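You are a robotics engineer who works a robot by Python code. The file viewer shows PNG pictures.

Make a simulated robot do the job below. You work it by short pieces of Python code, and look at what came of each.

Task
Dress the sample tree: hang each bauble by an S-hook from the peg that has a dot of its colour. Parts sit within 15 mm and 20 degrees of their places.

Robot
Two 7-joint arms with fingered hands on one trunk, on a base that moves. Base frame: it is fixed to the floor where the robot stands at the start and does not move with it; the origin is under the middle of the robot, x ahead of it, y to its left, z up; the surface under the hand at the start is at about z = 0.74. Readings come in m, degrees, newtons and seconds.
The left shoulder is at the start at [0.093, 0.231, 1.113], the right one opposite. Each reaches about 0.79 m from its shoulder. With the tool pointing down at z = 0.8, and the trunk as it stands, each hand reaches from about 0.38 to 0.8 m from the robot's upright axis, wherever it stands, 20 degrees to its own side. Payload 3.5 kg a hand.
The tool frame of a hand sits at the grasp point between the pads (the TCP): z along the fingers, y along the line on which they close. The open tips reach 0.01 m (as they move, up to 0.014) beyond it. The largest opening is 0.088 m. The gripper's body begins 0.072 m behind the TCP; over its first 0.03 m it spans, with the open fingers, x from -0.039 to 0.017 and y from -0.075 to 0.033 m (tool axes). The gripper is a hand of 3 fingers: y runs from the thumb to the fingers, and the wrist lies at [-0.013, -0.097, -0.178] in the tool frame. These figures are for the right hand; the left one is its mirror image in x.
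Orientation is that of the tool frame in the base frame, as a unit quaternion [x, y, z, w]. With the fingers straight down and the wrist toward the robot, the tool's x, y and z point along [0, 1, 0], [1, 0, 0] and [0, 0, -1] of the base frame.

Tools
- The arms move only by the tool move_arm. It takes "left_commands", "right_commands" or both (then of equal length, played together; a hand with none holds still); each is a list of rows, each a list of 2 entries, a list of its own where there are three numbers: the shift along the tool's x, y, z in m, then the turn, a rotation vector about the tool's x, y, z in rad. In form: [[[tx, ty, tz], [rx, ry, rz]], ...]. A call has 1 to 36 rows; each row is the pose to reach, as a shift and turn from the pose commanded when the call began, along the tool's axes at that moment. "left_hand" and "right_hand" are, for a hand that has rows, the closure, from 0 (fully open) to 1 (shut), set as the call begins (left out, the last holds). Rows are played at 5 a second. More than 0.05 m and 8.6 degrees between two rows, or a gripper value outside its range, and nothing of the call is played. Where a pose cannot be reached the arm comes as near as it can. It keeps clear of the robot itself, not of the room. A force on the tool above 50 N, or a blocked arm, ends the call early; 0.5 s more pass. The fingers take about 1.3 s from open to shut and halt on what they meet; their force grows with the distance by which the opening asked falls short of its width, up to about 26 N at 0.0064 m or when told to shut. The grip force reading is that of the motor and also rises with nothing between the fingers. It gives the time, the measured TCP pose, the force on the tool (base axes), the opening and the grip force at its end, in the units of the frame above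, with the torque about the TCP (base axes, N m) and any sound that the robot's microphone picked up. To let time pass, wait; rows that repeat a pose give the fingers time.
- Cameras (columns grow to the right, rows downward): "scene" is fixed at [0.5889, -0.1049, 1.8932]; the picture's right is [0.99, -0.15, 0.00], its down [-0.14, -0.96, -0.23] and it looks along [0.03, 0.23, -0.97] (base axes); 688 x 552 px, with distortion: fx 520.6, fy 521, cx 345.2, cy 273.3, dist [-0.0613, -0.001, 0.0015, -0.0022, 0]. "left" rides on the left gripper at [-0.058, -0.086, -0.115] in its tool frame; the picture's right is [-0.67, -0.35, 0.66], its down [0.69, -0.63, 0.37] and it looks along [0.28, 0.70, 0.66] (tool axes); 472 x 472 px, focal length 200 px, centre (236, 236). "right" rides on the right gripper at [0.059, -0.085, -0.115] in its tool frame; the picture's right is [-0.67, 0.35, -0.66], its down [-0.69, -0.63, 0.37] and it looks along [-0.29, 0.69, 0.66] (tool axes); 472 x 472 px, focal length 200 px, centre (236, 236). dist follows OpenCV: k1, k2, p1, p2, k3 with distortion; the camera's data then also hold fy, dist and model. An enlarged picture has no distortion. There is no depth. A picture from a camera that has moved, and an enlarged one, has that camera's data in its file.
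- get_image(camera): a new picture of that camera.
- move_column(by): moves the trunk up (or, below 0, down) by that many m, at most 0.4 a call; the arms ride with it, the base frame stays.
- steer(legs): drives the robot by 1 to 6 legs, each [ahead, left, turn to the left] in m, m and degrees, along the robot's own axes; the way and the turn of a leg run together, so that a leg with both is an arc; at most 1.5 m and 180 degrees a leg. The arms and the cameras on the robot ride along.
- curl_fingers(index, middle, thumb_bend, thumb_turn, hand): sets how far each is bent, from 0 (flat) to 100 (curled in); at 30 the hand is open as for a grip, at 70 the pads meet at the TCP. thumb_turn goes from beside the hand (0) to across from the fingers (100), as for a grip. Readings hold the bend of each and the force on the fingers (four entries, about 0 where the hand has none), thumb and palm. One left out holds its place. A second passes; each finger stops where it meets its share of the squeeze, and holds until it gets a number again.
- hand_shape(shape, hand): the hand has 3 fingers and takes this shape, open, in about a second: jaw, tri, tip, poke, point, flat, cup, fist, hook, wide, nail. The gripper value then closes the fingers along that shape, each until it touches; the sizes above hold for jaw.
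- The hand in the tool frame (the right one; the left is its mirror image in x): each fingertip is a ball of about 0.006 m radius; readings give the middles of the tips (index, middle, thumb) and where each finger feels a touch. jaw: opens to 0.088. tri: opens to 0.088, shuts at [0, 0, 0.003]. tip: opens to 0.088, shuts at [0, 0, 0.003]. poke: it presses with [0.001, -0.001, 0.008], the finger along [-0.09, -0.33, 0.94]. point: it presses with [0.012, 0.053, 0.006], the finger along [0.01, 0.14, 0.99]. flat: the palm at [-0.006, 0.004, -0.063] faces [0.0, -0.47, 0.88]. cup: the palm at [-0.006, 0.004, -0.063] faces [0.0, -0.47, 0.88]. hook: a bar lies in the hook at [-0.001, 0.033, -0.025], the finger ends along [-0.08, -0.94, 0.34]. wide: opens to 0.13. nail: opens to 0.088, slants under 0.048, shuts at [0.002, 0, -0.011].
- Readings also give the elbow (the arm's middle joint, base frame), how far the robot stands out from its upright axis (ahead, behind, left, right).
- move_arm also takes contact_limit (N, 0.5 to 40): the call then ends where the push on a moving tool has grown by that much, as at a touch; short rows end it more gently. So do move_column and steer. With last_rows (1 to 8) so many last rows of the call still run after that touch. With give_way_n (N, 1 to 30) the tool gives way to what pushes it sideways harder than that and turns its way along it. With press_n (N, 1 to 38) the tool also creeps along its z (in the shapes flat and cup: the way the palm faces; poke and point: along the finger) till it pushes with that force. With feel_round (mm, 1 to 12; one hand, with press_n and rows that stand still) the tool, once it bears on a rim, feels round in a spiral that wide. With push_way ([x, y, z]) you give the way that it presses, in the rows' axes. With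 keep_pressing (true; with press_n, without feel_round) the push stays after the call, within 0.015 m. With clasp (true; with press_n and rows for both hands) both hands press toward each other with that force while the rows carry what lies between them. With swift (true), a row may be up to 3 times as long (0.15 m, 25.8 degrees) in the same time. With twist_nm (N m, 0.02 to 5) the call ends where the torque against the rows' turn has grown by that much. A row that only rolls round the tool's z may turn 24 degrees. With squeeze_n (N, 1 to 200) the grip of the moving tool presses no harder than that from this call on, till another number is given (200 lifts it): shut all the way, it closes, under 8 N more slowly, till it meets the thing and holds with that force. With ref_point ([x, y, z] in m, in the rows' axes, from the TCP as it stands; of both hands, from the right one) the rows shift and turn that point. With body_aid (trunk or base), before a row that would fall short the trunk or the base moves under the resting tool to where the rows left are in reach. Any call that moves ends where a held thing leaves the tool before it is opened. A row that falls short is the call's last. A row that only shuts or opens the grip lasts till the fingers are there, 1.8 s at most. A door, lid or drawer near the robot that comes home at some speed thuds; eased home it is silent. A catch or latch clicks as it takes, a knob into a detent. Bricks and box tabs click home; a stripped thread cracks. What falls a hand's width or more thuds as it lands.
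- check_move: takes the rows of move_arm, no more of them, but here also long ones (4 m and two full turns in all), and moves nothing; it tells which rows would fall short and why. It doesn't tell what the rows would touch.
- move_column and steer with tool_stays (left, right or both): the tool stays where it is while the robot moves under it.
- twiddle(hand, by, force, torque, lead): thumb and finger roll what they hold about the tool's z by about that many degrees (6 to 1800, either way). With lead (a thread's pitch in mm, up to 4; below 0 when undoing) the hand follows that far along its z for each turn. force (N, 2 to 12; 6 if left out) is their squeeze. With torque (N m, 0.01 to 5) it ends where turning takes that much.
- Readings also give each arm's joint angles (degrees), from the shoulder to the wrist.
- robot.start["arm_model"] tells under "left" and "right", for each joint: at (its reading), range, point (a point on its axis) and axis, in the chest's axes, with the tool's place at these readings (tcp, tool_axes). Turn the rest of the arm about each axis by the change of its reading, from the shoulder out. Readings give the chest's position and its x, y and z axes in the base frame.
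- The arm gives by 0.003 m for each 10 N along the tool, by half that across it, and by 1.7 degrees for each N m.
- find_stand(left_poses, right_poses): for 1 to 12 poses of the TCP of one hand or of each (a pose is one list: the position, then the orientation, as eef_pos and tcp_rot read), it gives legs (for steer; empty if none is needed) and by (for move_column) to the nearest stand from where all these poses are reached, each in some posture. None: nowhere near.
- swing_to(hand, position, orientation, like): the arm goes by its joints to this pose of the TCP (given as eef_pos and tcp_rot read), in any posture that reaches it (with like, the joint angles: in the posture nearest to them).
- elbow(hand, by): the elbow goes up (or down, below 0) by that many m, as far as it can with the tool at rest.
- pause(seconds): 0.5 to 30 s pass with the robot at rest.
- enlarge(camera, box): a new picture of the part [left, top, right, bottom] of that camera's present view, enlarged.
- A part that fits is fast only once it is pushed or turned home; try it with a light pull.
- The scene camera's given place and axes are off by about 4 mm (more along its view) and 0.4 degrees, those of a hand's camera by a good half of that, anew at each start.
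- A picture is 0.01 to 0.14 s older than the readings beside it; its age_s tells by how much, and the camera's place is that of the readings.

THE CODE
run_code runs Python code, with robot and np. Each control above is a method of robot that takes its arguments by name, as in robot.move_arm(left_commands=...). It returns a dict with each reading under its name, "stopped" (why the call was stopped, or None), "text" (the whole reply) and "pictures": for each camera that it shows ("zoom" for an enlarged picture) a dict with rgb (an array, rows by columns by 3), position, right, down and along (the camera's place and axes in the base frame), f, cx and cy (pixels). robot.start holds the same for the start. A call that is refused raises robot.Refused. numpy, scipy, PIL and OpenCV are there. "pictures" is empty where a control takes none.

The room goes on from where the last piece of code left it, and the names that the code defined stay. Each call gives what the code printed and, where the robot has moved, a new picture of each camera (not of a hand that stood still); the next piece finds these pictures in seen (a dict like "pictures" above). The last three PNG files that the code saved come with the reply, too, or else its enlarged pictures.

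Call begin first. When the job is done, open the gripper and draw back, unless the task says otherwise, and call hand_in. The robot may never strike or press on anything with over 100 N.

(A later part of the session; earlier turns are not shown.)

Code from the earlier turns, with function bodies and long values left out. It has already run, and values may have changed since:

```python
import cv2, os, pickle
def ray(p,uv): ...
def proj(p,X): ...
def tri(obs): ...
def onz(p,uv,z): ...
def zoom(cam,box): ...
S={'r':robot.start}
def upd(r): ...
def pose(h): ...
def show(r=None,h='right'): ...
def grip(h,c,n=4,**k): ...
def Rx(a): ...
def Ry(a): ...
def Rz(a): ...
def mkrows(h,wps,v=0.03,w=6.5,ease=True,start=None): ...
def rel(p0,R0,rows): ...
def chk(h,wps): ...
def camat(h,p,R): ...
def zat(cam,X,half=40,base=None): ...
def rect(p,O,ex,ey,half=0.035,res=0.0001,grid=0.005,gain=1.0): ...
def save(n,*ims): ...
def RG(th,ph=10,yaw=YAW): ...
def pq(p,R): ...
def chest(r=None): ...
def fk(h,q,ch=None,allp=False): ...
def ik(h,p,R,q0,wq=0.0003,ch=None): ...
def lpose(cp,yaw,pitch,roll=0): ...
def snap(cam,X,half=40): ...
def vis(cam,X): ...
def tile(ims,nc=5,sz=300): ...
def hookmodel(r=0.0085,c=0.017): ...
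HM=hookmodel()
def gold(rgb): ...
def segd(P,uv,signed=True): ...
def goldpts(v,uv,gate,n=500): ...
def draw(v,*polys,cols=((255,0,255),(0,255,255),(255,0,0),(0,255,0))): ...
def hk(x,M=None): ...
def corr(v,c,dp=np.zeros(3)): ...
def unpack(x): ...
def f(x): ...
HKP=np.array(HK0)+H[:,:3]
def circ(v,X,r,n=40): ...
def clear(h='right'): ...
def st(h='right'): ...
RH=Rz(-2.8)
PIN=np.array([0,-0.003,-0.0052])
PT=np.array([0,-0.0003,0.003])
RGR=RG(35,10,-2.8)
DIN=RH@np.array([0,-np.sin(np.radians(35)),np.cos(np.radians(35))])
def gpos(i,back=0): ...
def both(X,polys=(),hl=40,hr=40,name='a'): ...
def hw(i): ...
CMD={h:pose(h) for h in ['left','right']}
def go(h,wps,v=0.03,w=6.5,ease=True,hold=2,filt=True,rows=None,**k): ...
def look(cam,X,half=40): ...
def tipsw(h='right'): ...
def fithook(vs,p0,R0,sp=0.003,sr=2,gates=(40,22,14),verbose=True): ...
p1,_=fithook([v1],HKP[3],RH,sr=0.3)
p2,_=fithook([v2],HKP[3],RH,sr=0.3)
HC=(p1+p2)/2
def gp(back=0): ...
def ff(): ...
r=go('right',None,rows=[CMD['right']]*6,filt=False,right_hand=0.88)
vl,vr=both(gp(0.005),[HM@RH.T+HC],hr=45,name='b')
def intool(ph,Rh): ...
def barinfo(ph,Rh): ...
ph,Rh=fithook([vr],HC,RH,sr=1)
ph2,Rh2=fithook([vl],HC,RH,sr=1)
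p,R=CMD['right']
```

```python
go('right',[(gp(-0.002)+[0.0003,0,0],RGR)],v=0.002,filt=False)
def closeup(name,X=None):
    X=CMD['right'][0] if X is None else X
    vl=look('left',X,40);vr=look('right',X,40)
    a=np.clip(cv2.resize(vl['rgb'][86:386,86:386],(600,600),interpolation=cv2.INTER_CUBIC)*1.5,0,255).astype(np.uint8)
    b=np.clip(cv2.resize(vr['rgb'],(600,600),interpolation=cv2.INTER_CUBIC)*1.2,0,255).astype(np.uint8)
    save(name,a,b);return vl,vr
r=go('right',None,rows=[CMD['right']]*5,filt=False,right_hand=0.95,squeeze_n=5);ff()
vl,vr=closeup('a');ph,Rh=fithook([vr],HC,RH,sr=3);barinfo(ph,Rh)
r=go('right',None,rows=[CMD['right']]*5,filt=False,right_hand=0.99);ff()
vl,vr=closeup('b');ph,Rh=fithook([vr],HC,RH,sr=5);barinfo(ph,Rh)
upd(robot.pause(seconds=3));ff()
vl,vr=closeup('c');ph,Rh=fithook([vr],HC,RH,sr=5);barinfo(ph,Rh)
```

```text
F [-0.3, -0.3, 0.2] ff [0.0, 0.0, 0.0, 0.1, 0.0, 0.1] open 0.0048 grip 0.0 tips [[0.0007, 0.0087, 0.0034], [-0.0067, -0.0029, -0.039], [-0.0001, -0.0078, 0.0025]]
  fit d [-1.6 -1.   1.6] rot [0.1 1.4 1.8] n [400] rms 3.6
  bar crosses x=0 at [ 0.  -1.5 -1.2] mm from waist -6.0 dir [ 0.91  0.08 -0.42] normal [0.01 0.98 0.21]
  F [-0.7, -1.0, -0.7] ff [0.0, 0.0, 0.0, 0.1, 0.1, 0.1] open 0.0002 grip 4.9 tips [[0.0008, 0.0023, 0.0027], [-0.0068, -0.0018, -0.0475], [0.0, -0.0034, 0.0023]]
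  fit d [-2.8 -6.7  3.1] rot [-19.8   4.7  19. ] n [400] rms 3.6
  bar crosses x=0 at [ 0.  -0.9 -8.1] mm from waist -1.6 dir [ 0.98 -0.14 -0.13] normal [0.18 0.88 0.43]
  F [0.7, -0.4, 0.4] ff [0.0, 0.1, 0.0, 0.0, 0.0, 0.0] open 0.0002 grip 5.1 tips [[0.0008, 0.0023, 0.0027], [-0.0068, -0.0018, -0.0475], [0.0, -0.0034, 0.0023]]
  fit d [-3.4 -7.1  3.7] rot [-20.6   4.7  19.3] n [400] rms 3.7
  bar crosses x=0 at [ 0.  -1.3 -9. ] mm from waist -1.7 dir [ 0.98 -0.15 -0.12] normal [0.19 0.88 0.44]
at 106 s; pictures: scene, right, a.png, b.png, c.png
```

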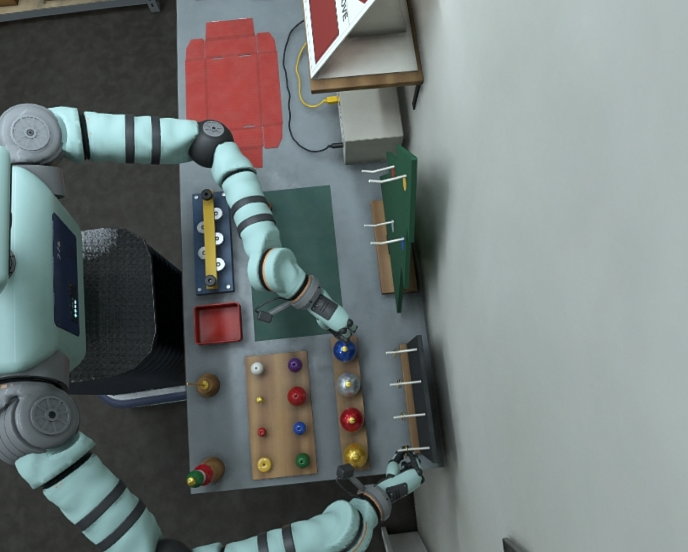

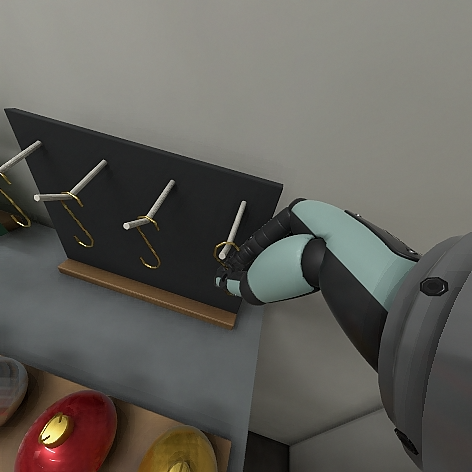

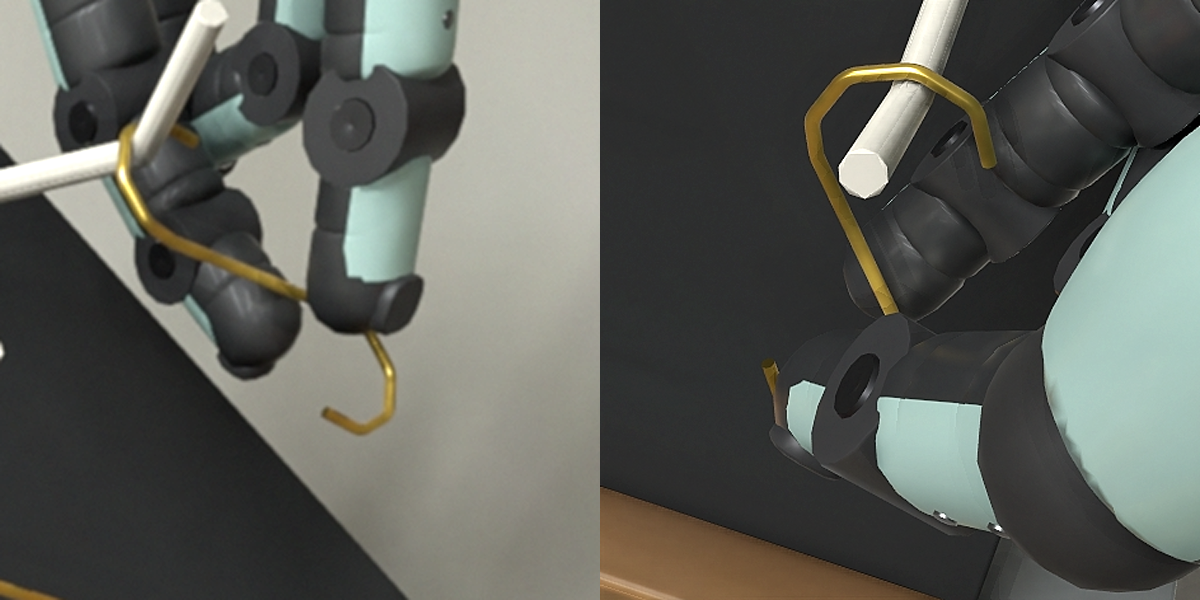

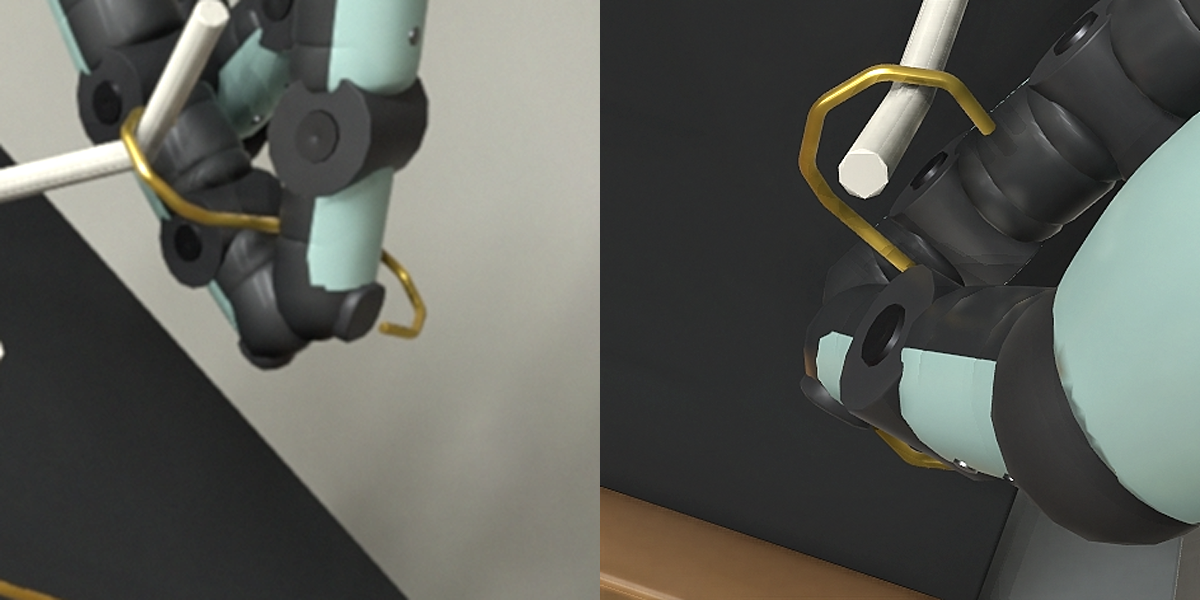

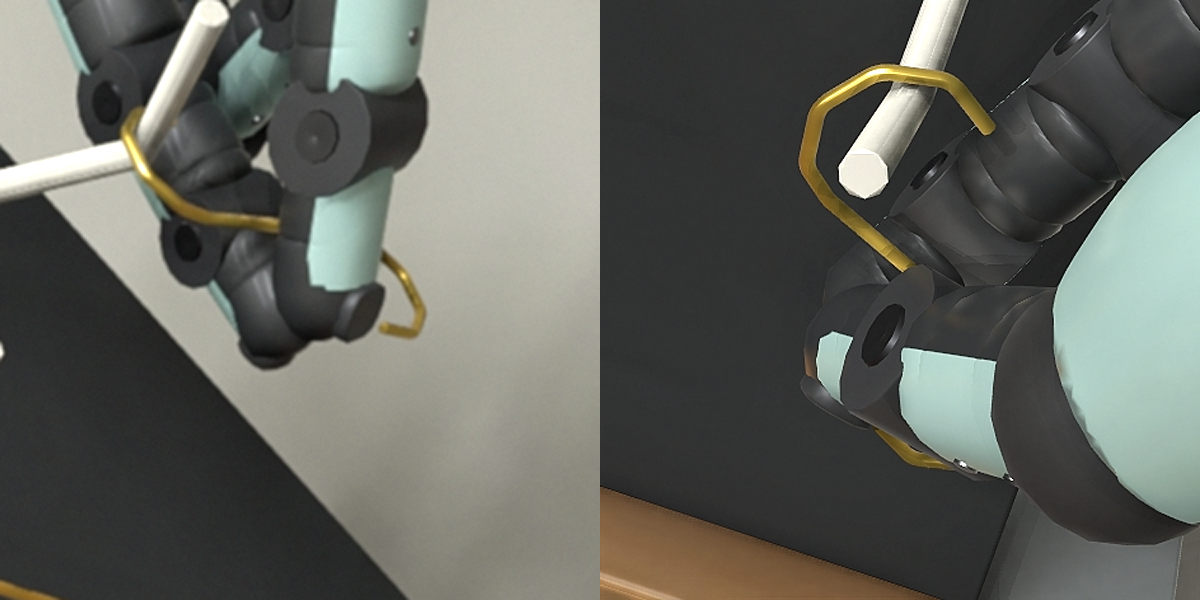

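```python
r=go('right',None,rows=[CMD['right']]*5,filt=False,right_hand=0.88);ff()
go('right',[(gp(0.003)+[0.001,0,0],RGR)],v=0.002,filt=False)
go('right',[(gp(-0.0005)+[0.0,0,0],RGR)],v=0.002,filt=False)
r=go('right',None,rows=[CMD['right']]*5,filt=False,right_hand=0.95,squeeze_n=1.5);ff()
upd(robot.pause(seconds=2))
vl,vr=closeup('a');ph,Rh=fithook([vr],HC,RH,sr=2);barinfo(ph,Rh)
r=go('right',None,rows=[CMD['right']]*2,filt=False,right_hand=0.985,hold=0);ff()
vl,vr=closeup('b');ph,Rh=fithook([vr],HC,RH,sr=5);barinfo(ph,Rh);print(S['r']['clock'])
upd(robot.pause(seconds=3));ff()
vl,vr=closeup('c');ph,Rh=fithook([vr],HC,RH,sr=5);barinfo(ph,Rh);print(S['r']['clock'])
```

```text
F [0.1, -0.6, -1.0] ff [0.0, 0.0, 0.0, 0.0, 0.0, 0.0] open 0.0119 grip 0.1 tips [[-0.0002, 0.0107, 0.0036], [-0.007, -0.0036, -0.0404], [-0.0001, -0.0117, 0.0018]]
  F [0.6, 0.3, 0.4] ff [0.1, 0.0, 0.0, 0.0, 0.0, 0.0] open 0.0065 grip 0.1 tips [[0.001, 0.0084, 0.0029], [-0.0064, -0.0033, -0.0393], [-0.0001, -0.0084, 0.0016]]
  fit d [-2.  -1.2  1.5] rot [-1.3  1.  11. ] n [400] rms 3.7
  bar crosses x=0 at [ 0.  -1.3  0.1] mm from waist -5.7 dir [ 0.91 -0.01 -0.41] normal [0.15 0.94 0.29]
   >> right_touch: [[0.0003, 0.001, 0.0023], -, [-0.0002, -0.0012, 0.0008]]
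  F [0.6, 0.6, 0.1] ff [0.7, 0.0, 0.1, 0.1, 0.7, 0.1] open 0.0007 grip 1.4 tips [[0.0003, 0.0065, 0.0032], [-0.0078, -0.0036, -0.0412], [0.0, -0.0061, 0.0014]]
  fit d [-2.7 -1.9  1.1] rot [-3.5  2.  14.3] n [400] rms 3.6
  bar crosses x=0 at [ 0.  -1.8 -0.6] mm from waist -4.8 dir [ 0.92 -0.04 -0.39] normal [0.18 0.92 0.34]
116.3
  F [0.4, -1.4, -0.4] ff [0.1, 0.0, 0.0, 0.0, 0.0, 0.0] open 0.0 grip 1.9 tips [[0.0013, 0.0044, 0.0036], [-0.0074, -0.0024, -0.0421], [0.0008, -0.0054, 0.0017]]
  fit d [-3.5 -6.9  2.4] rot [-15.7   6.4  15.9] n [400] rms 3.6
  bar crosses x=0 at [ 0.  -1.8 -6.2] mm from waist -1.0 dir [ 0.98 -0.06 -0.18] normal [0.13 0.9  0.42]
119.3
at 119 s; pictures: scene, a.png, b.png, c.png
```

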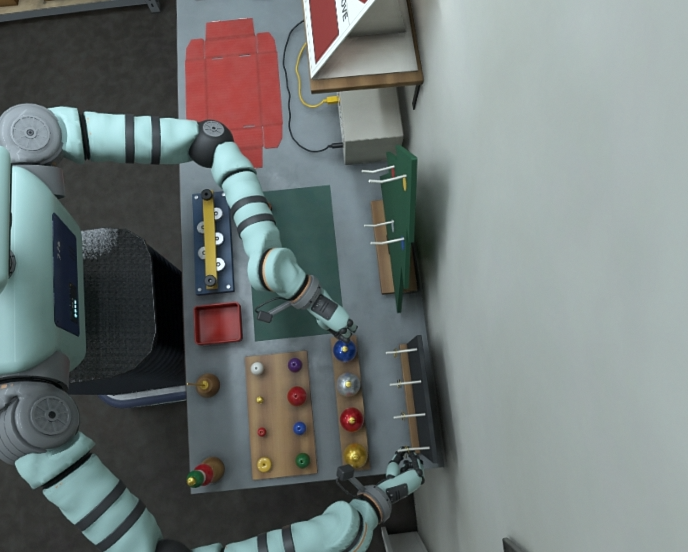

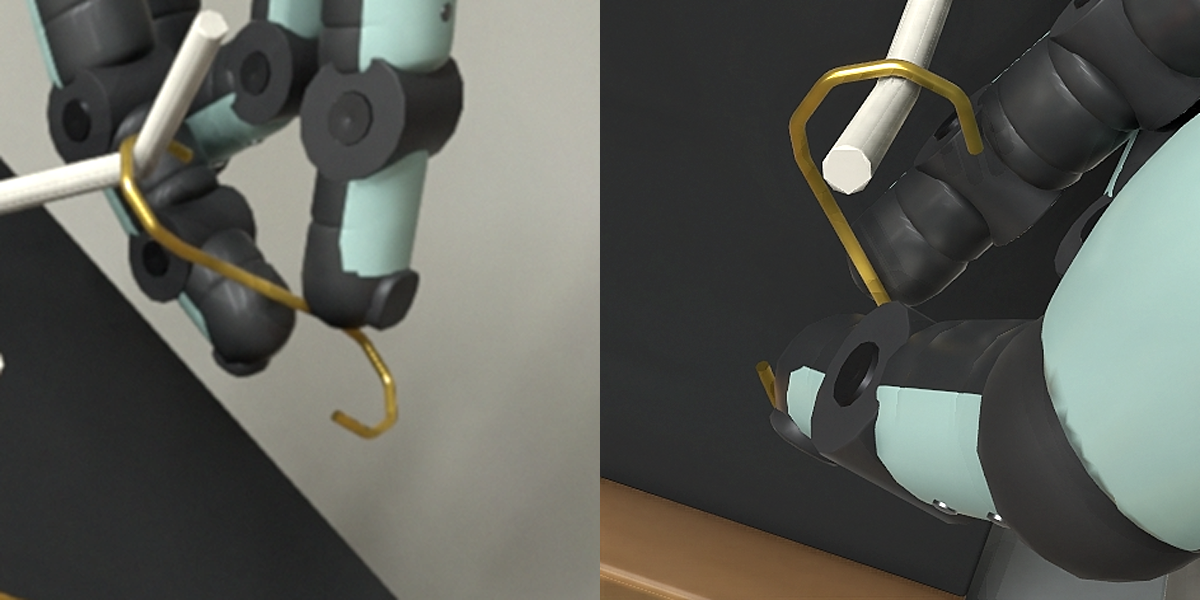

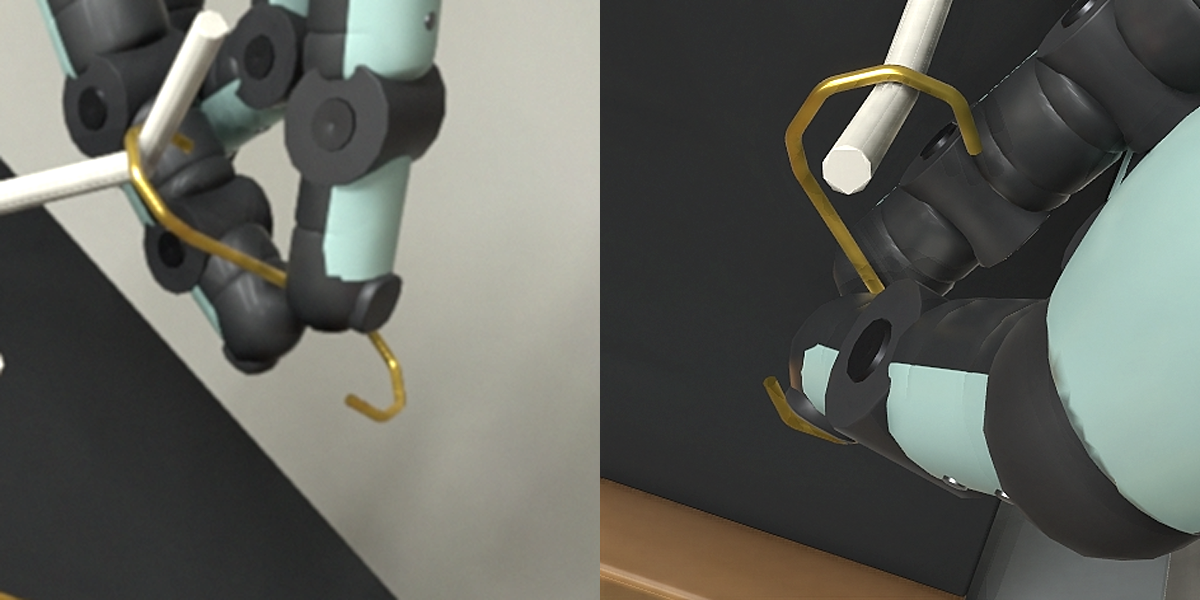

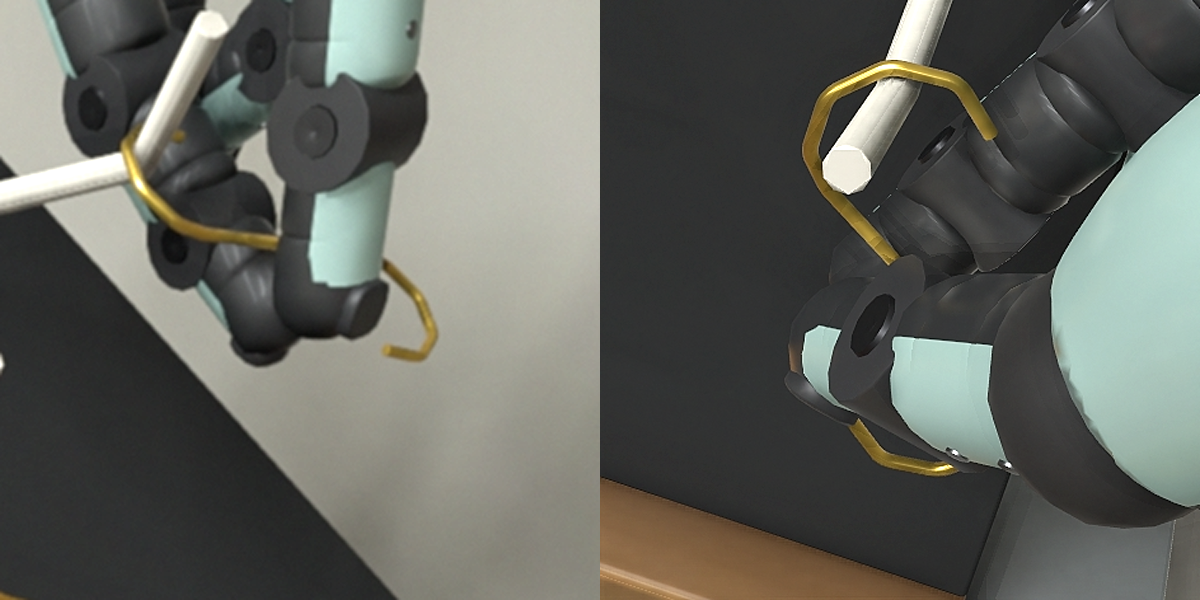

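```python
r=go('right',None,rows=[CMD['right']]*5,filt=False,right_hand=0.86);ff()
go('right',[(gp(0.06),RGR)],v=0.005);ff()
go('right',[(gp(0.10)-[0.04,0,0],RGR)],v=0.01)
go('right',[([0.62,-0.12,0.93],RGR)],v=0.012);st()
p,R=CMD['right'];print(R.T@(camat('left',*CMD['left'])['position']-p))
ims=[]
for shp in ['tri','jaw','nail']:
    upd(robot.hand_shape(shape=shp,hand='right'));print(shp)
    for c,sq in [(0.7,5),(0.85,5),(0.95,5),(1.0,2),(1.0,10),(1.0,26)]:
        go('right',None,rows=[CMD['right']]*6,filt=False,right_hand=c,squeeze_n=sq);print(c,sq,S['r']['right_opening'],S['r']['right_gripper_force'],S['r']['right_bend'],S['r']['right_finger forces'],(np.array(S['r']['right_fingertips'])*1000).round(1).tolist())
        if (c,sq) in [(0.85,5),(1.0,2)]:
            ims.append(np.clip(look('left',p-0.012*R[:,2],40)['rgb']*1.4,0,255).astype(np.uint8));ims.append(look('right',p-0.005*R[:,2],40)['rgb'])
save('a',tile(ims,4,400))
```

```text
F [0.6, -0.2, 0.8] ff [0.1, 0.0, 0.1, 0.0, 0.0, 0.0] open 0.012 grip 0.1 tips [[0.0005, 0.0117, 0.0031], [-0.0067, -0.0031, -0.0401], [-0.0001, -0.0127, 0.0014]]
  F [0.1, -0.3, 0.4] ff [0.1, 0.0, 0.1, 0.0, 0.0, 0.1] open 0.012 grip 0.1 tips [[0.0005, 0.0117, 0.0031], [-0.0067, -0.0031, -0.0401], [-0.0001, -0.0127, 0.0014]]
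  elbow [0.2375, -0.3565, 1.069] q [47.8, 81.9, -37.3, 107.7, 77.9, -38.6, 73.7] clear 0.138 stop None
[ 0.145  -0.1586  0.0503]
tri
0.7 5 0.025 0.0 [58.0, 58.0, 59.0, 100.0] [0.0, 0.0, 0.0, 0.1, 0.1, 0.0] [[6.7, 18.7, 3.1], [-7.1, 19.2, 3.1], [0.4, -19.8, 2.9]]
0.85 5 0.0121 0.1 [64.0, 64.0, 65.0, 100.0] [0.1, 0.0, 0.0, 0.0, 0.1, 0.0] [[6.5, 12.4, 3.1], [-7.1, 12.3, 2.1], [0.4, -14.5, 3.8]]
0.95 5 0.0048 0.1 [67.0, 67.0, 67.0, 100.0] [0.1, 0.0, 0.0, 0.1, 0.0, 0.0] [[6.9, 8.6, 4.2], [-7.4, 7.9, 4.3], [0.1, -9.5, 2.1]]
1.0 2 0.0 2.1 [70.0, 71.0, 70.0, 100.0] [0.0, 0.0, 0.0, 0.1, 0.1, 0.1] [[6.7, 1.0, 3.5], [-7.1, 3.7, 4.1], [0.0, -5.9, 3.2]]
1.0 10 0.0 9.9 [70.0, 71.0, 70.0, 100.0] [0.0, 0.0, 0.1, 0.0, 0.0, 0.0] [[7.1, 2.4, 3.0], [-6.9, 0.7, 3.2], [-0.6, -1.6, 2.5]]
1.0 26 0.0 25.8 [72.0, 72.0, 71.0, 100.0] [0.1, 0.1, 0.1, 0.1, 0.0, 0.0] [[7.5, -0.9, 2.5], [-8.3, -0.2, 2.3], [0.3, 3.6, -1.2]]
jaw
0.7 5 0.0283 0.0 [58.0, 58.0, 56.0, 100.0] [0.1, 0.1, 0.0, 0.0, 0.0, 0.1] [[5.1, 19.0, 2.7], [-8.3, 19.3, 3.1], [0.5, -19.7, 2.0]]
0.85 5 0.012 0.2 [64.0, 64.0, 65.0, 100.0] [0.0, 0.1, 0.0, 0.0, 0.0, 0.0] [[4.8, 12.1, 4.2], [-8.5, 12.2, 3.1], [-0.2, -12.8, 2.5]]
0.95 5 0.0038 0.2 [68.0, 68.0, 68.0, 100.0] [0.0, 0.1, 0.0, 0.0, 0.0, 0.1] [[3.9, 8.9, 3.8], [-9.1, 8.4, 3.9], [0.2, -9.4, 2.0]]
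1.0 2 0.0001 2.1 [70.0, 71.0, 70.0, 100.0] [0.1, 0.0, 0.1, 0.1, 0.0, 0.1] [[4.4, 2.7, 3.3], [-9.2, 2.5, 3.1], [-1.4, -5.0, 3.1]]
1.0 10 0.0001 9.9 [70.0, 71.0, 70.0, 100.0] [0.1, 0.0, 0.1, 0.0, 0.0, 0.0] [[4.9, 1.5, 3.3], [-9.5, 2.0, 3.6], [-0.9, -4.6, 3.4]]
1.0 26 0.0001 26.4 [73.0, 71.0, 70.0, 100.0] [0.1, 0.0, 0.0, 0.0, 0.0, 0.0] [[4.9, -4.4, 0.8], [-8.8, 3.0, 2.8], [-2.0, 2.3, 0.5]]
nail
0.7 5 0.0273 0.0 [69.0, 93.0, 50.0, 100.0] [0.1, 0.1, 0.0, 0.0, 0.1, 0.0] [[1.0, 19.5, -10.5], [-7.9, -2.6, -40.2], [0.8, -19.9, -11.9]]
0.85 5 0.0136 0.0 [73.0, 93.0, 50.0, 100.0] [0.1, 0.0, 0.0, 0.0, 0.1, 0.0] [[2.7, 12.1, -9.7], [-7.9, -2.6, -40.2], [1.6, -13.1, -11.8]]
0.95 5 0.0051 0.0 [74.0, 93.0, 50.0, 100.0] [0.1, 0.1, 0.0, 0.0, 0.0, 0.0] [[2.5, 8.6, -9.8], [-6.9, -2.4, -38.8], [2.2, -8.9, -12.2]]
1.0 2 0.0 1.4 [76.0, 95.0, 54.0, 100.0] [0.1, 0.0, 0.0, 0.0, 0.0, 0.1] [[3.3, 4.7, -10.0], [-7.3, -2.9, -43.0], [2.0, -6.2, -11.8]]
1.0 10 0.0 10.0 [76.0, 100.0, 55.0, 100.0] [0.1, 0.0, 0.1, 0.0, 0.0, 0.1] [[2.8, 4.2, -10.1], [-6.5, -2.7, -49.4], [1.5, -4.6, -11.7]]
1.0 26 0.0 25.9 [76.0, 100.0, 57.0, 100.0] [0.1, 0.0, 0.1, 0.0, 0.1, 0.0] [[3.3, 2.9, -10.2], [-7.1, -2.9, -50.0], [2.5, -4.5, -12.6]]
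at 183 s; pictures: scene, right, a.png
```

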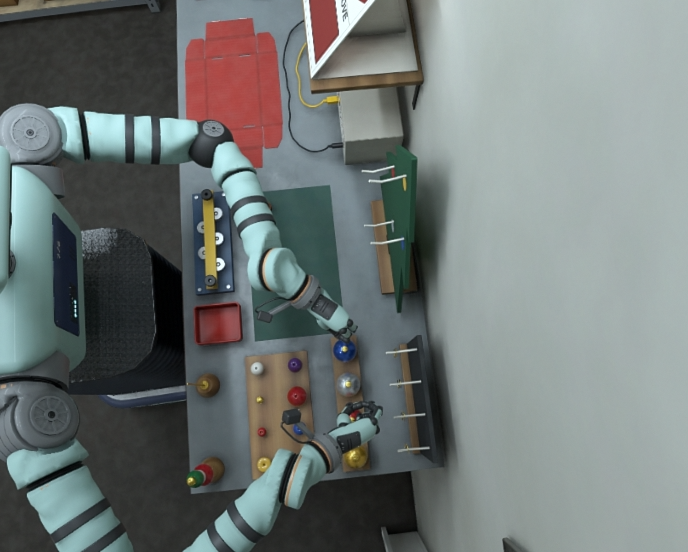

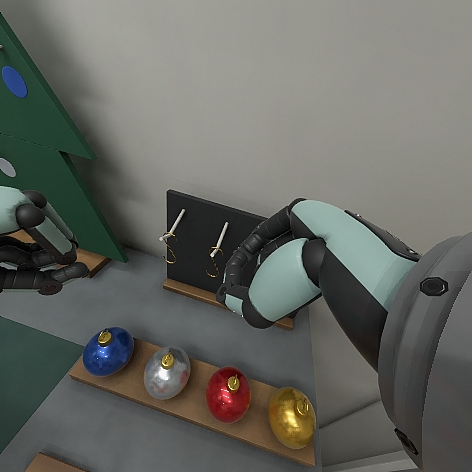

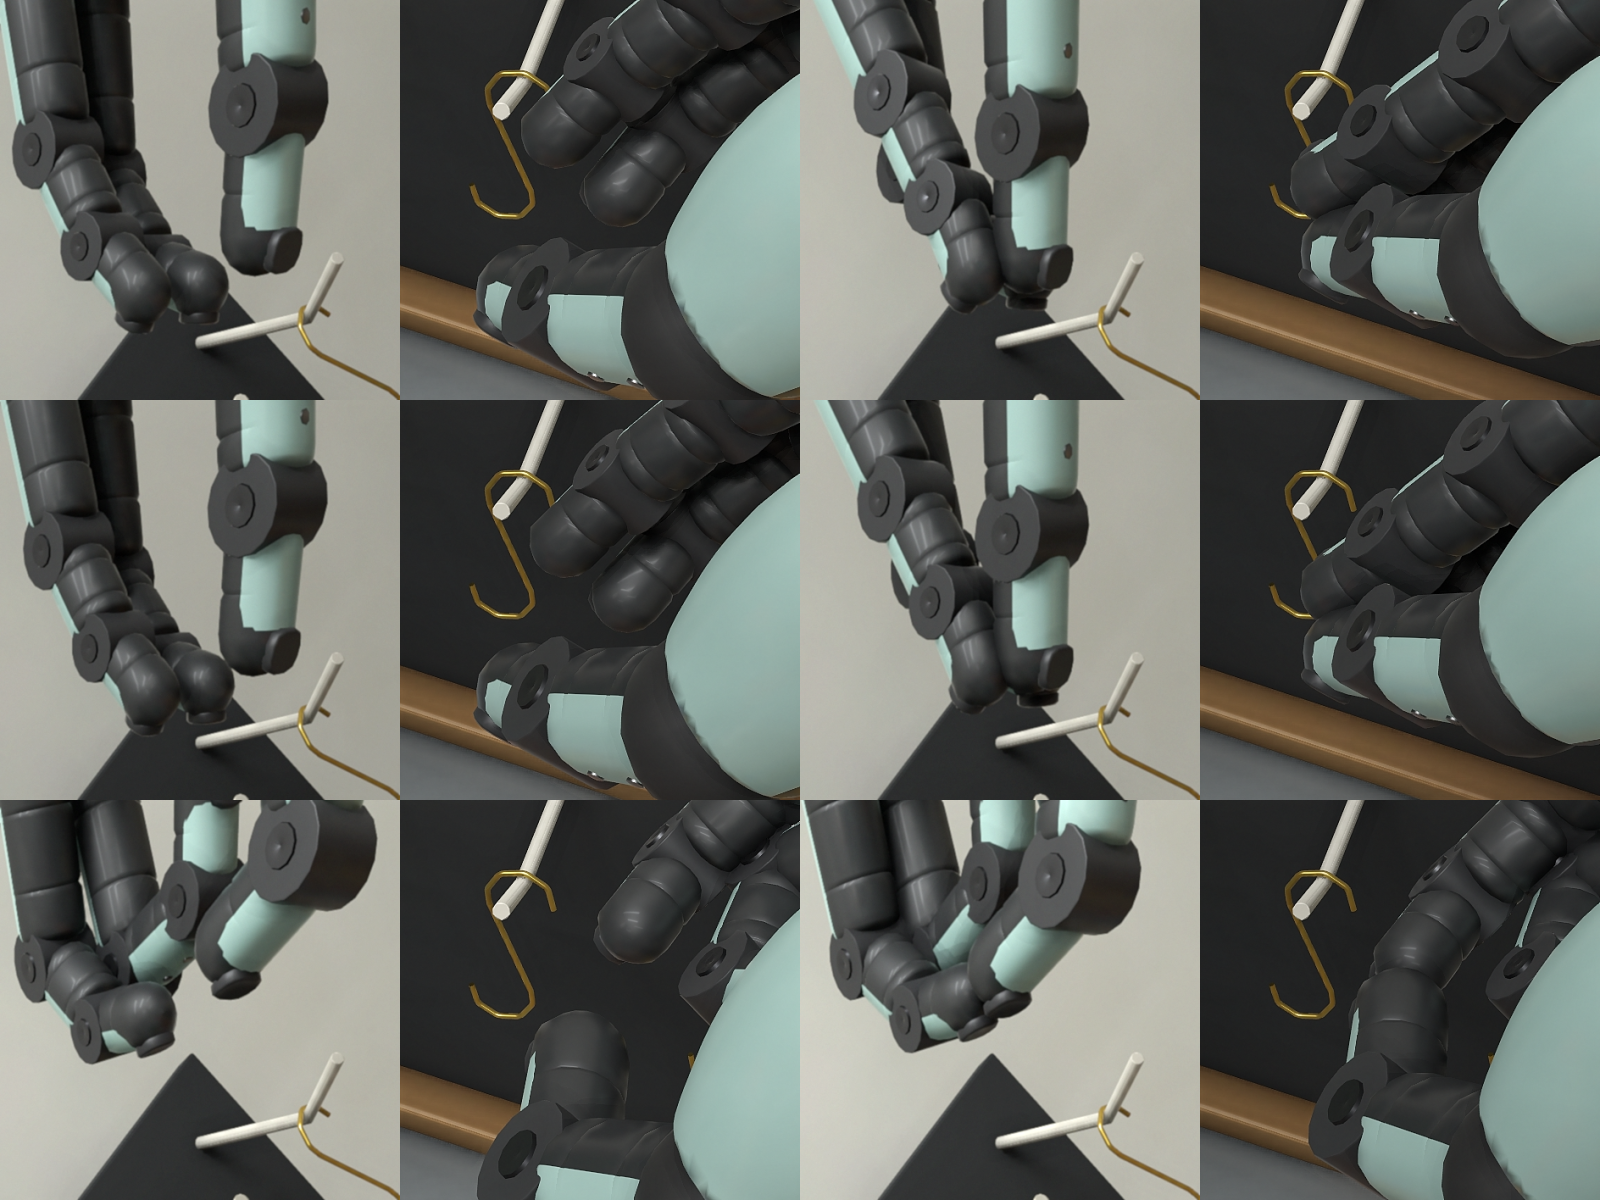

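```python
go('right',None,rows=[CMD['right']]*3,filt=False,right_hand=0.8)
upd(robot.hand_shape(shape='tip',hand='right'))
def tp(): 
    t=np.array(S['r']['right_fingertips'])*1000;print('  open',S['r']['right_opening'],'grip',S['r']['right_gripper_force'],'tips',t[0].round(1),t[2].round(1),'d',np.linalg.norm(t[0]-t[2]).round(1),'ff',S['r']['right_finger forces'],S['r'].get('right_touch'))
for c,sq in [(0.86,1),(0.97,1),(0.86,1),(1.0,1),(0.86,1),(1.0,1.5),(0.86,1)]:
    go('right',None,rows=[CMD['right']]*6,filt=False,right_hand=c,squeeze_n=sq);print(c,sq,end='');tp()
    if c>0.99: upd(robot.pause(seconds=3));tp()
RC=RG(42,0,-21.7);print(RC)
go('right',[([0.665,-0.275,0.93],RC)],v=0.012,w=3);st()
go('right',[([0.690,-0.262,0.915],RC)],v=0.005);st()
def pegm(h,Rh=RH): return h+np.array([[-0.0205,0,0.0226+0.0075],[0,0,0.0226],[0.037,0,0.0226+0.015]])@Rh.T
vr=look('right',HKP[3]+[0,0,0.015],50);ph,Rh=fithook([vr],HKP[3],RH,sr=8)
vl=look('left',HKP[3]+[0,0,0.015],40);ph2,Rh2=fithook([vl],HKP[3],RH,sr=8)
save('a',*[cv2.resize(draw(v,HM@R_.T+p_,pegm(p_)),None,fx=1.5,fy=1.5) for v,p_,R_ in [(vl,ph2,Rh2),(vr,ph,Rh)]])
```

```text
0.86 1  open 0.0115 grip 0.0 tips [ 0.2 12.3  2.8] [  0.3 -13.3   3. ] d 25.6 ff [0.1, 0.0, 0.1, 0.0, 0.0, 0.0] None
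0.97 1  open 0.0023 grip 0.1 tips [0.5 6.9 3.4] [ 0.2 -7.5  3.2] d 14.4 ff [0.0, 0.0, 0.1, 0.1, 0.1, 0.1] None
0.86 1  open 0.0118 grip 0.1 tips [ 0.6 12.3  2.5] [  0.5 -12.8   2.7] d 25.1 ff [0.1, 0.0, 0.0, 0.0, 0.1, 0.0] None
1.0 1  open 0.0 grip 0.9 tips [1.4 3.5 3.6] [-0.2 -5.2  3.3] d 8.9 ff [0.1, 0.1, 0.0, 0.0, 0.0, 0.0] None
  open 0.0 grip 0.3 tips [1.4 3.5 3.6] [-0.2 -5.2  3.3] d 8.9 ff [0.0, 0.0, 0.0, 0.0, 0.0, 0.0] None
0.86 1  open 0.0108 grip 0.0 tips [ 0.1 11.5  2.8] [  0.2 -13.6   2.4] d 25.1 ff [0.1, 0.0, 0.0, 0.1, 0.0, 0.0] None
1.0 1.5  open 0.0002 grip 1.3 tips [1.2 4.  4.7] [ 0.9 -5.7  3.2] d 9.8 ff [0.0, 0.1, 0.0, 0.1, 0.0, 0.0] None
  open 0.0002 grip 0.6 tips [0.4 2.7 3.5] [ 0.1 -5.7  3.8] d 8.4 ff [0.1, 0.0, 0.0, 0.0, 0.0, 0.0] None
0.86 1  open 0.011 grip 0.0 tips [-0.1 12.   4. ] [  0.2 -12.9   2.3] d 25.0 ff [0.0, 0.0, 0.0, 0.0, 0.0, 0.0] None
[[ 0.2748  0.9291  0.2474]
 [ 0.6905 -0.3697  0.6217]
 [ 0.6691  0.     -0.7431]]
  elbow [0.2378, -0.3566, 1.0664] q [46.6, 80.9, -32.4, 77.5, 114.6, -43.9, 44.1] clear 0.149 stop None
  elbow [0.2589, -0.3419, 1.0442] q [51.0, 75.0, -34.6, 72.2, 111.1, -44.6, 44.0] clear 0.129 stop None
  fit d [-33.  -16.9  56. ] rot [ 2.3 -4.3 -8.1] n [400] rms 6.4
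  fit d [-0.4  1.6  1.5] rot [2.5 0.6 6.6] n [400] rms 1.6
at 215 s; pictures: scene, right, a.png
```

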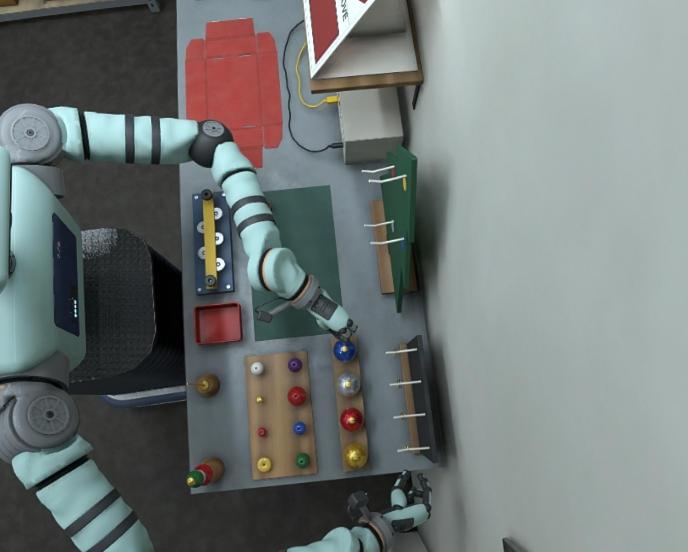

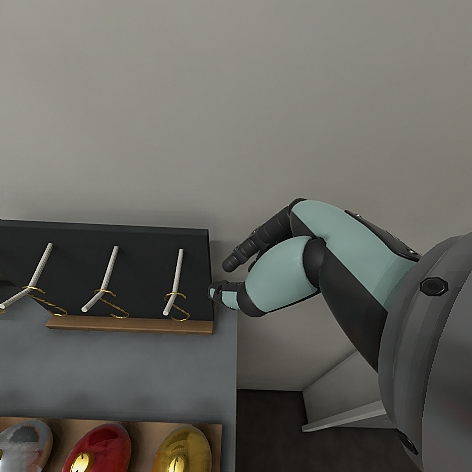

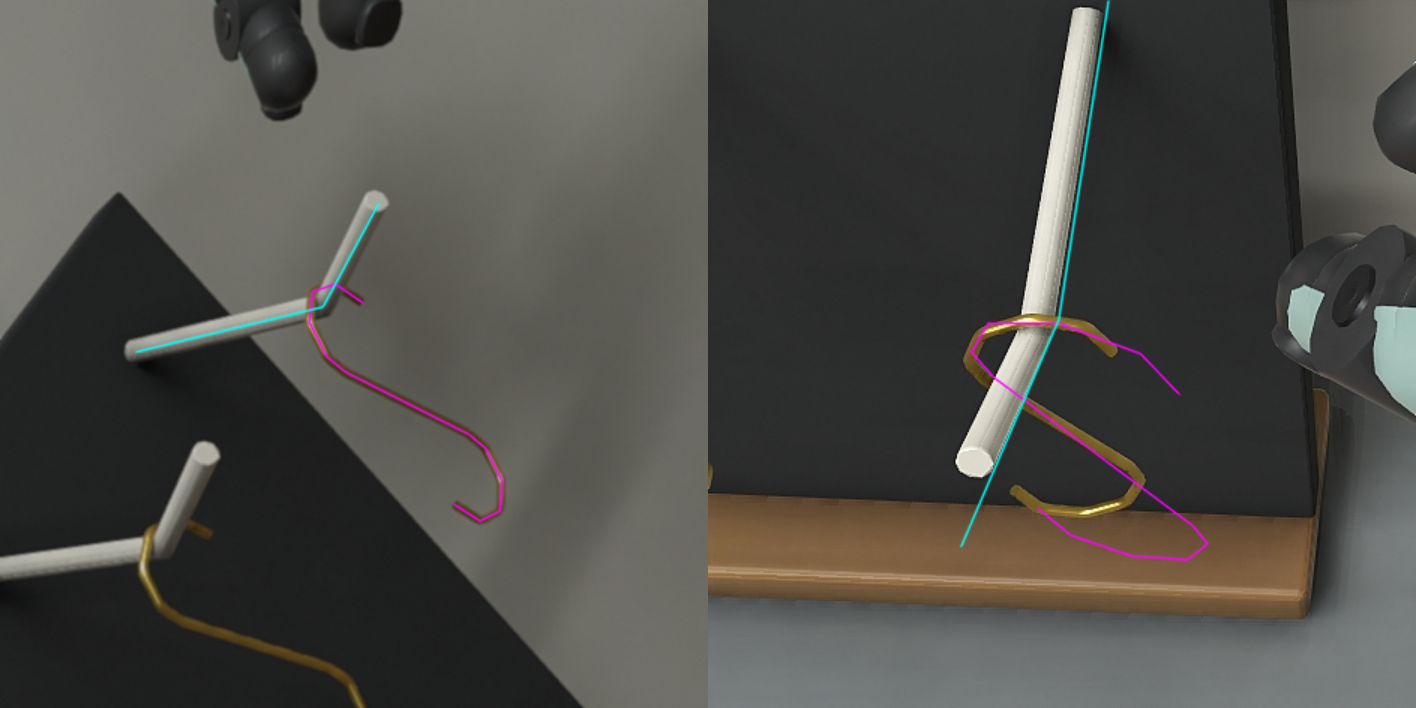

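```python
def gold(rgb):
    f=cv2.GaussianBlur(rgb.astype(np.float32),(0,0),1.0);R,G,B=f[...,0],f[...,1],f[...,2]
    s=(G-B)/(G+12)
    m=(s>0.2)&(R>G*0.98)&(G>22)
    big=cv2.morphologyEx(m.astype(np.uint8),cv2.MORPH_OPEN,cv2.getStructuringElement(cv2.MORPH_ELLIPSE,(27,27)))
    big=cv2.dilate(big,np.ones((9,9),np.uint8))>0
    return (s>0.27)&(R>G*0.98)&(R<G*1.45)&(G>28)&~big
def hookat(v,i,sr=6):
    p,R=fithook([v],HKP[i],RH,sp=0.002,sr=sr,gates=(30,20,14))
    return p,R,p+R@[0,0,0.0255]-[0,0,0.0029]
ph,Rh,B=hookat(vr,3);print('bend',B,(B-HKP[3]-[0,0,0.0226])*1000)
NK=np.array([0.0005,-0.0008,0.0034])   # middle of the ring's neck in the tool frame
UP=RH@np.array([-0.0205,0,0.0075])/0.02183
def neck(B,a=0.003,b=-0.0135,s=0,back=0): return B+RH@np.array([0,-a-back*0.707,b+back*0.707])+UP*s
def tcp(n,R=RC): return n-R@NK
for s_ in [0,0.01,0.02,0.026]:
    P=B+np.array([[-0.0205,0,0.0075],[0,0,0],[0.015,0,0.006],[0.037,0,0.015]])@RH.T
    print(s_,((P-tcp(neck(B,s=s_)))@RC*1000).round(1).tolist(),'\n   nb',((P+RH@[0,-0.06,0]-tcp(neck(B,s=s_)))@RC*1000).round(1).tolist())
go('right',[(tcp(neck(B,back=0.028)),RC)],v=0.003,filt=False)
vr=look('right',HKP[3]+[0,0,0.015],45);ph,Rh,B2=hookat(vr,3);print((B2-B)*1000)
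def pegB(B,Rh=RH): return B+np.array([[-0.0205,0,0.0075],[0,0,0],[0.037,0,0.015]])@Rh.T
vl,vr=both(B,[HM@Rh.T+ph,pegB(B2)],hr=45)
```

```text
fit d [-1.9  1.3  1.3] rot [1.3 0.1 7.9] n [400] rms 2.6
bend [ 0.6892 -0.2186  0.8869] [-1.791   0.7376  1.2671]
0 [[11.7, -21.2, -14.8], [11.6, -1.8, -4.7], [19.3, 12.4, -5.9], [30.6, 33.2, -7.9]] 
   nb [[-30.5, -1.7, -52.7], [-30.5, 17.7, -42.7], [-22.9, 31.9, -43.9], [-11.6, 52.7, -45.8]]
0.01 [[11.7, -12.3, -10.2], [11.6, 7.1, -0.1], [19.2, 21.3, -1.4], [30.5, 42.1, -3.3]] 
   nb [[-30.5, 7.2, -48.1], [-30.6, 26.5, -38.1], [-23.0, 40.7, -39.3], [-11.6, 61.6, -41.3]]
0.02 [[11.6, -3.4, -5.6], [11.6, 16.0, 4.4], [19.2, 30.2, 3.2], [30.5, 51.0, 1.3]] 
   nb [[-30.5, 16.0, -43.6], [-30.6, 35.4, -33.5], [-23.0, 49.6, -34.7], [-11.7, 70.4, -36.7]]
0.026 [[11.6, 1.9, -2.8], [11.5, 21.3, 7.2], [19.2, 35.5, 6.0], [30.5, 56.3, 4.1]] 
   nb [[-30.6, 21.4, -40.8], [-30.6, 40.8, -30.8], [-23.0, 55.0, -32.0], [-11.7, 75.8, -33.9]]
  fit d [-2.6  1.3  0.5] rot [1.3 0.1 7.8] n [400] rms 2.9
[-0.7666  0.0393 -0.7993]
at 219 s; pictures: scene, right, a.png
```

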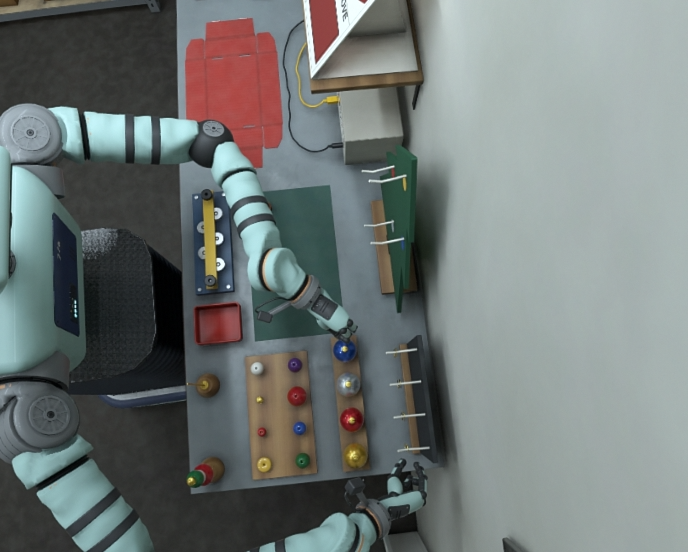

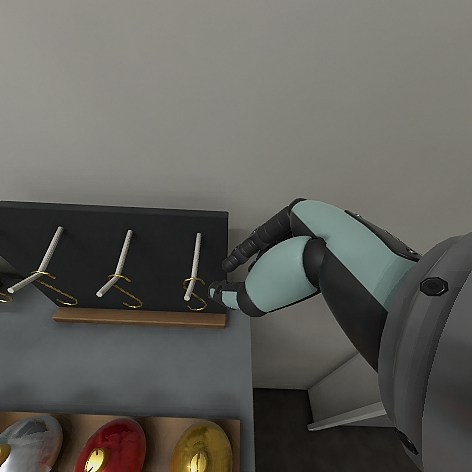

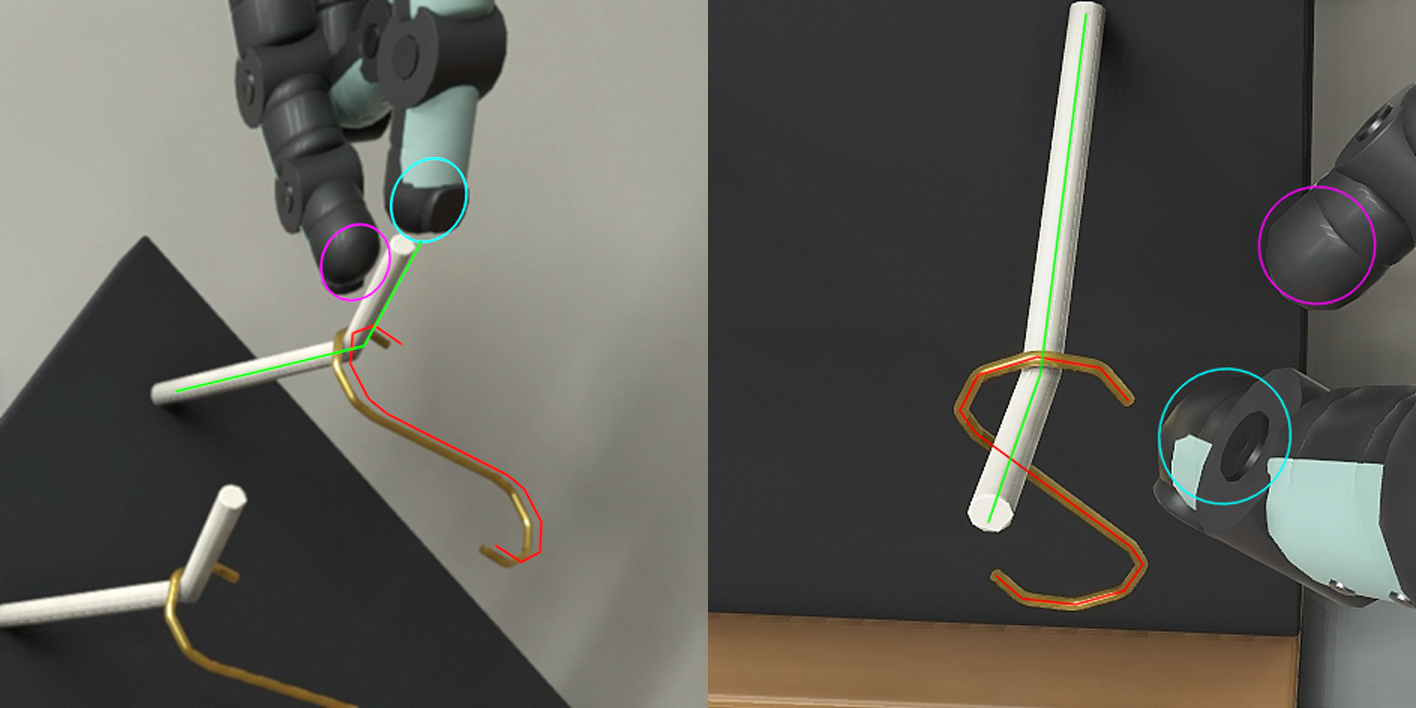

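```python
HM=hookmodel(0.00854,0.01712)
ph,Rh,B2=hookat(vr,3)
los=(B2-vr['position'])/np.linalg.norm(B2-vr['position']);B=B2+0.0008*los;print(B)
go('right',[(tcp(neck(B,back=0.012)),RC)],v=0.002,filt=False,contact_limit=3);tp()
vl,vr=both(B,[HM@Rh.T+ph,pegB(B)],hr=45,name='a')
if not S['r']['stopped'] and max(S['r']['right_finger forces'])<0.5:
    go('right',[(tcp(neck(B)),RC)],v=0.002,filt=False,contact_limit=3);tp();st()
    vl,vr=both(B,[HM@Rh.T+ph,pegB(B)],hr=45,name='b')
```

```text
fit d [-3.   1.2  1. ] rot [ 1.3 -0.2  7. ] n [400] rms 2.8
[ 0.6884 -0.2186  0.8859]
  open 0.011 grip 0.1 tips [-0.1 12.   4. ] [  0.2 -12.9   2.3] d 25.0 ff [0.0, 0.0, 0.1, 0.0, 0.1, 0.1] None
  open 0.011 grip 0.0 tips [-0.1 12.   4. ] [  0.2 -12.9   2.3] d 25.0 ff [0.1, 0.1, 0.0, 0.0, 0.0, 0.0] None
  elbow [0.2637, -0.3388, 1.0339] q [50.0, 73.3, -40.2, 77.6, 101.1, -36.2, 51.0] clear 0.119 stop None
at 224 s; pictures: scene, right, a.png, b.png
```

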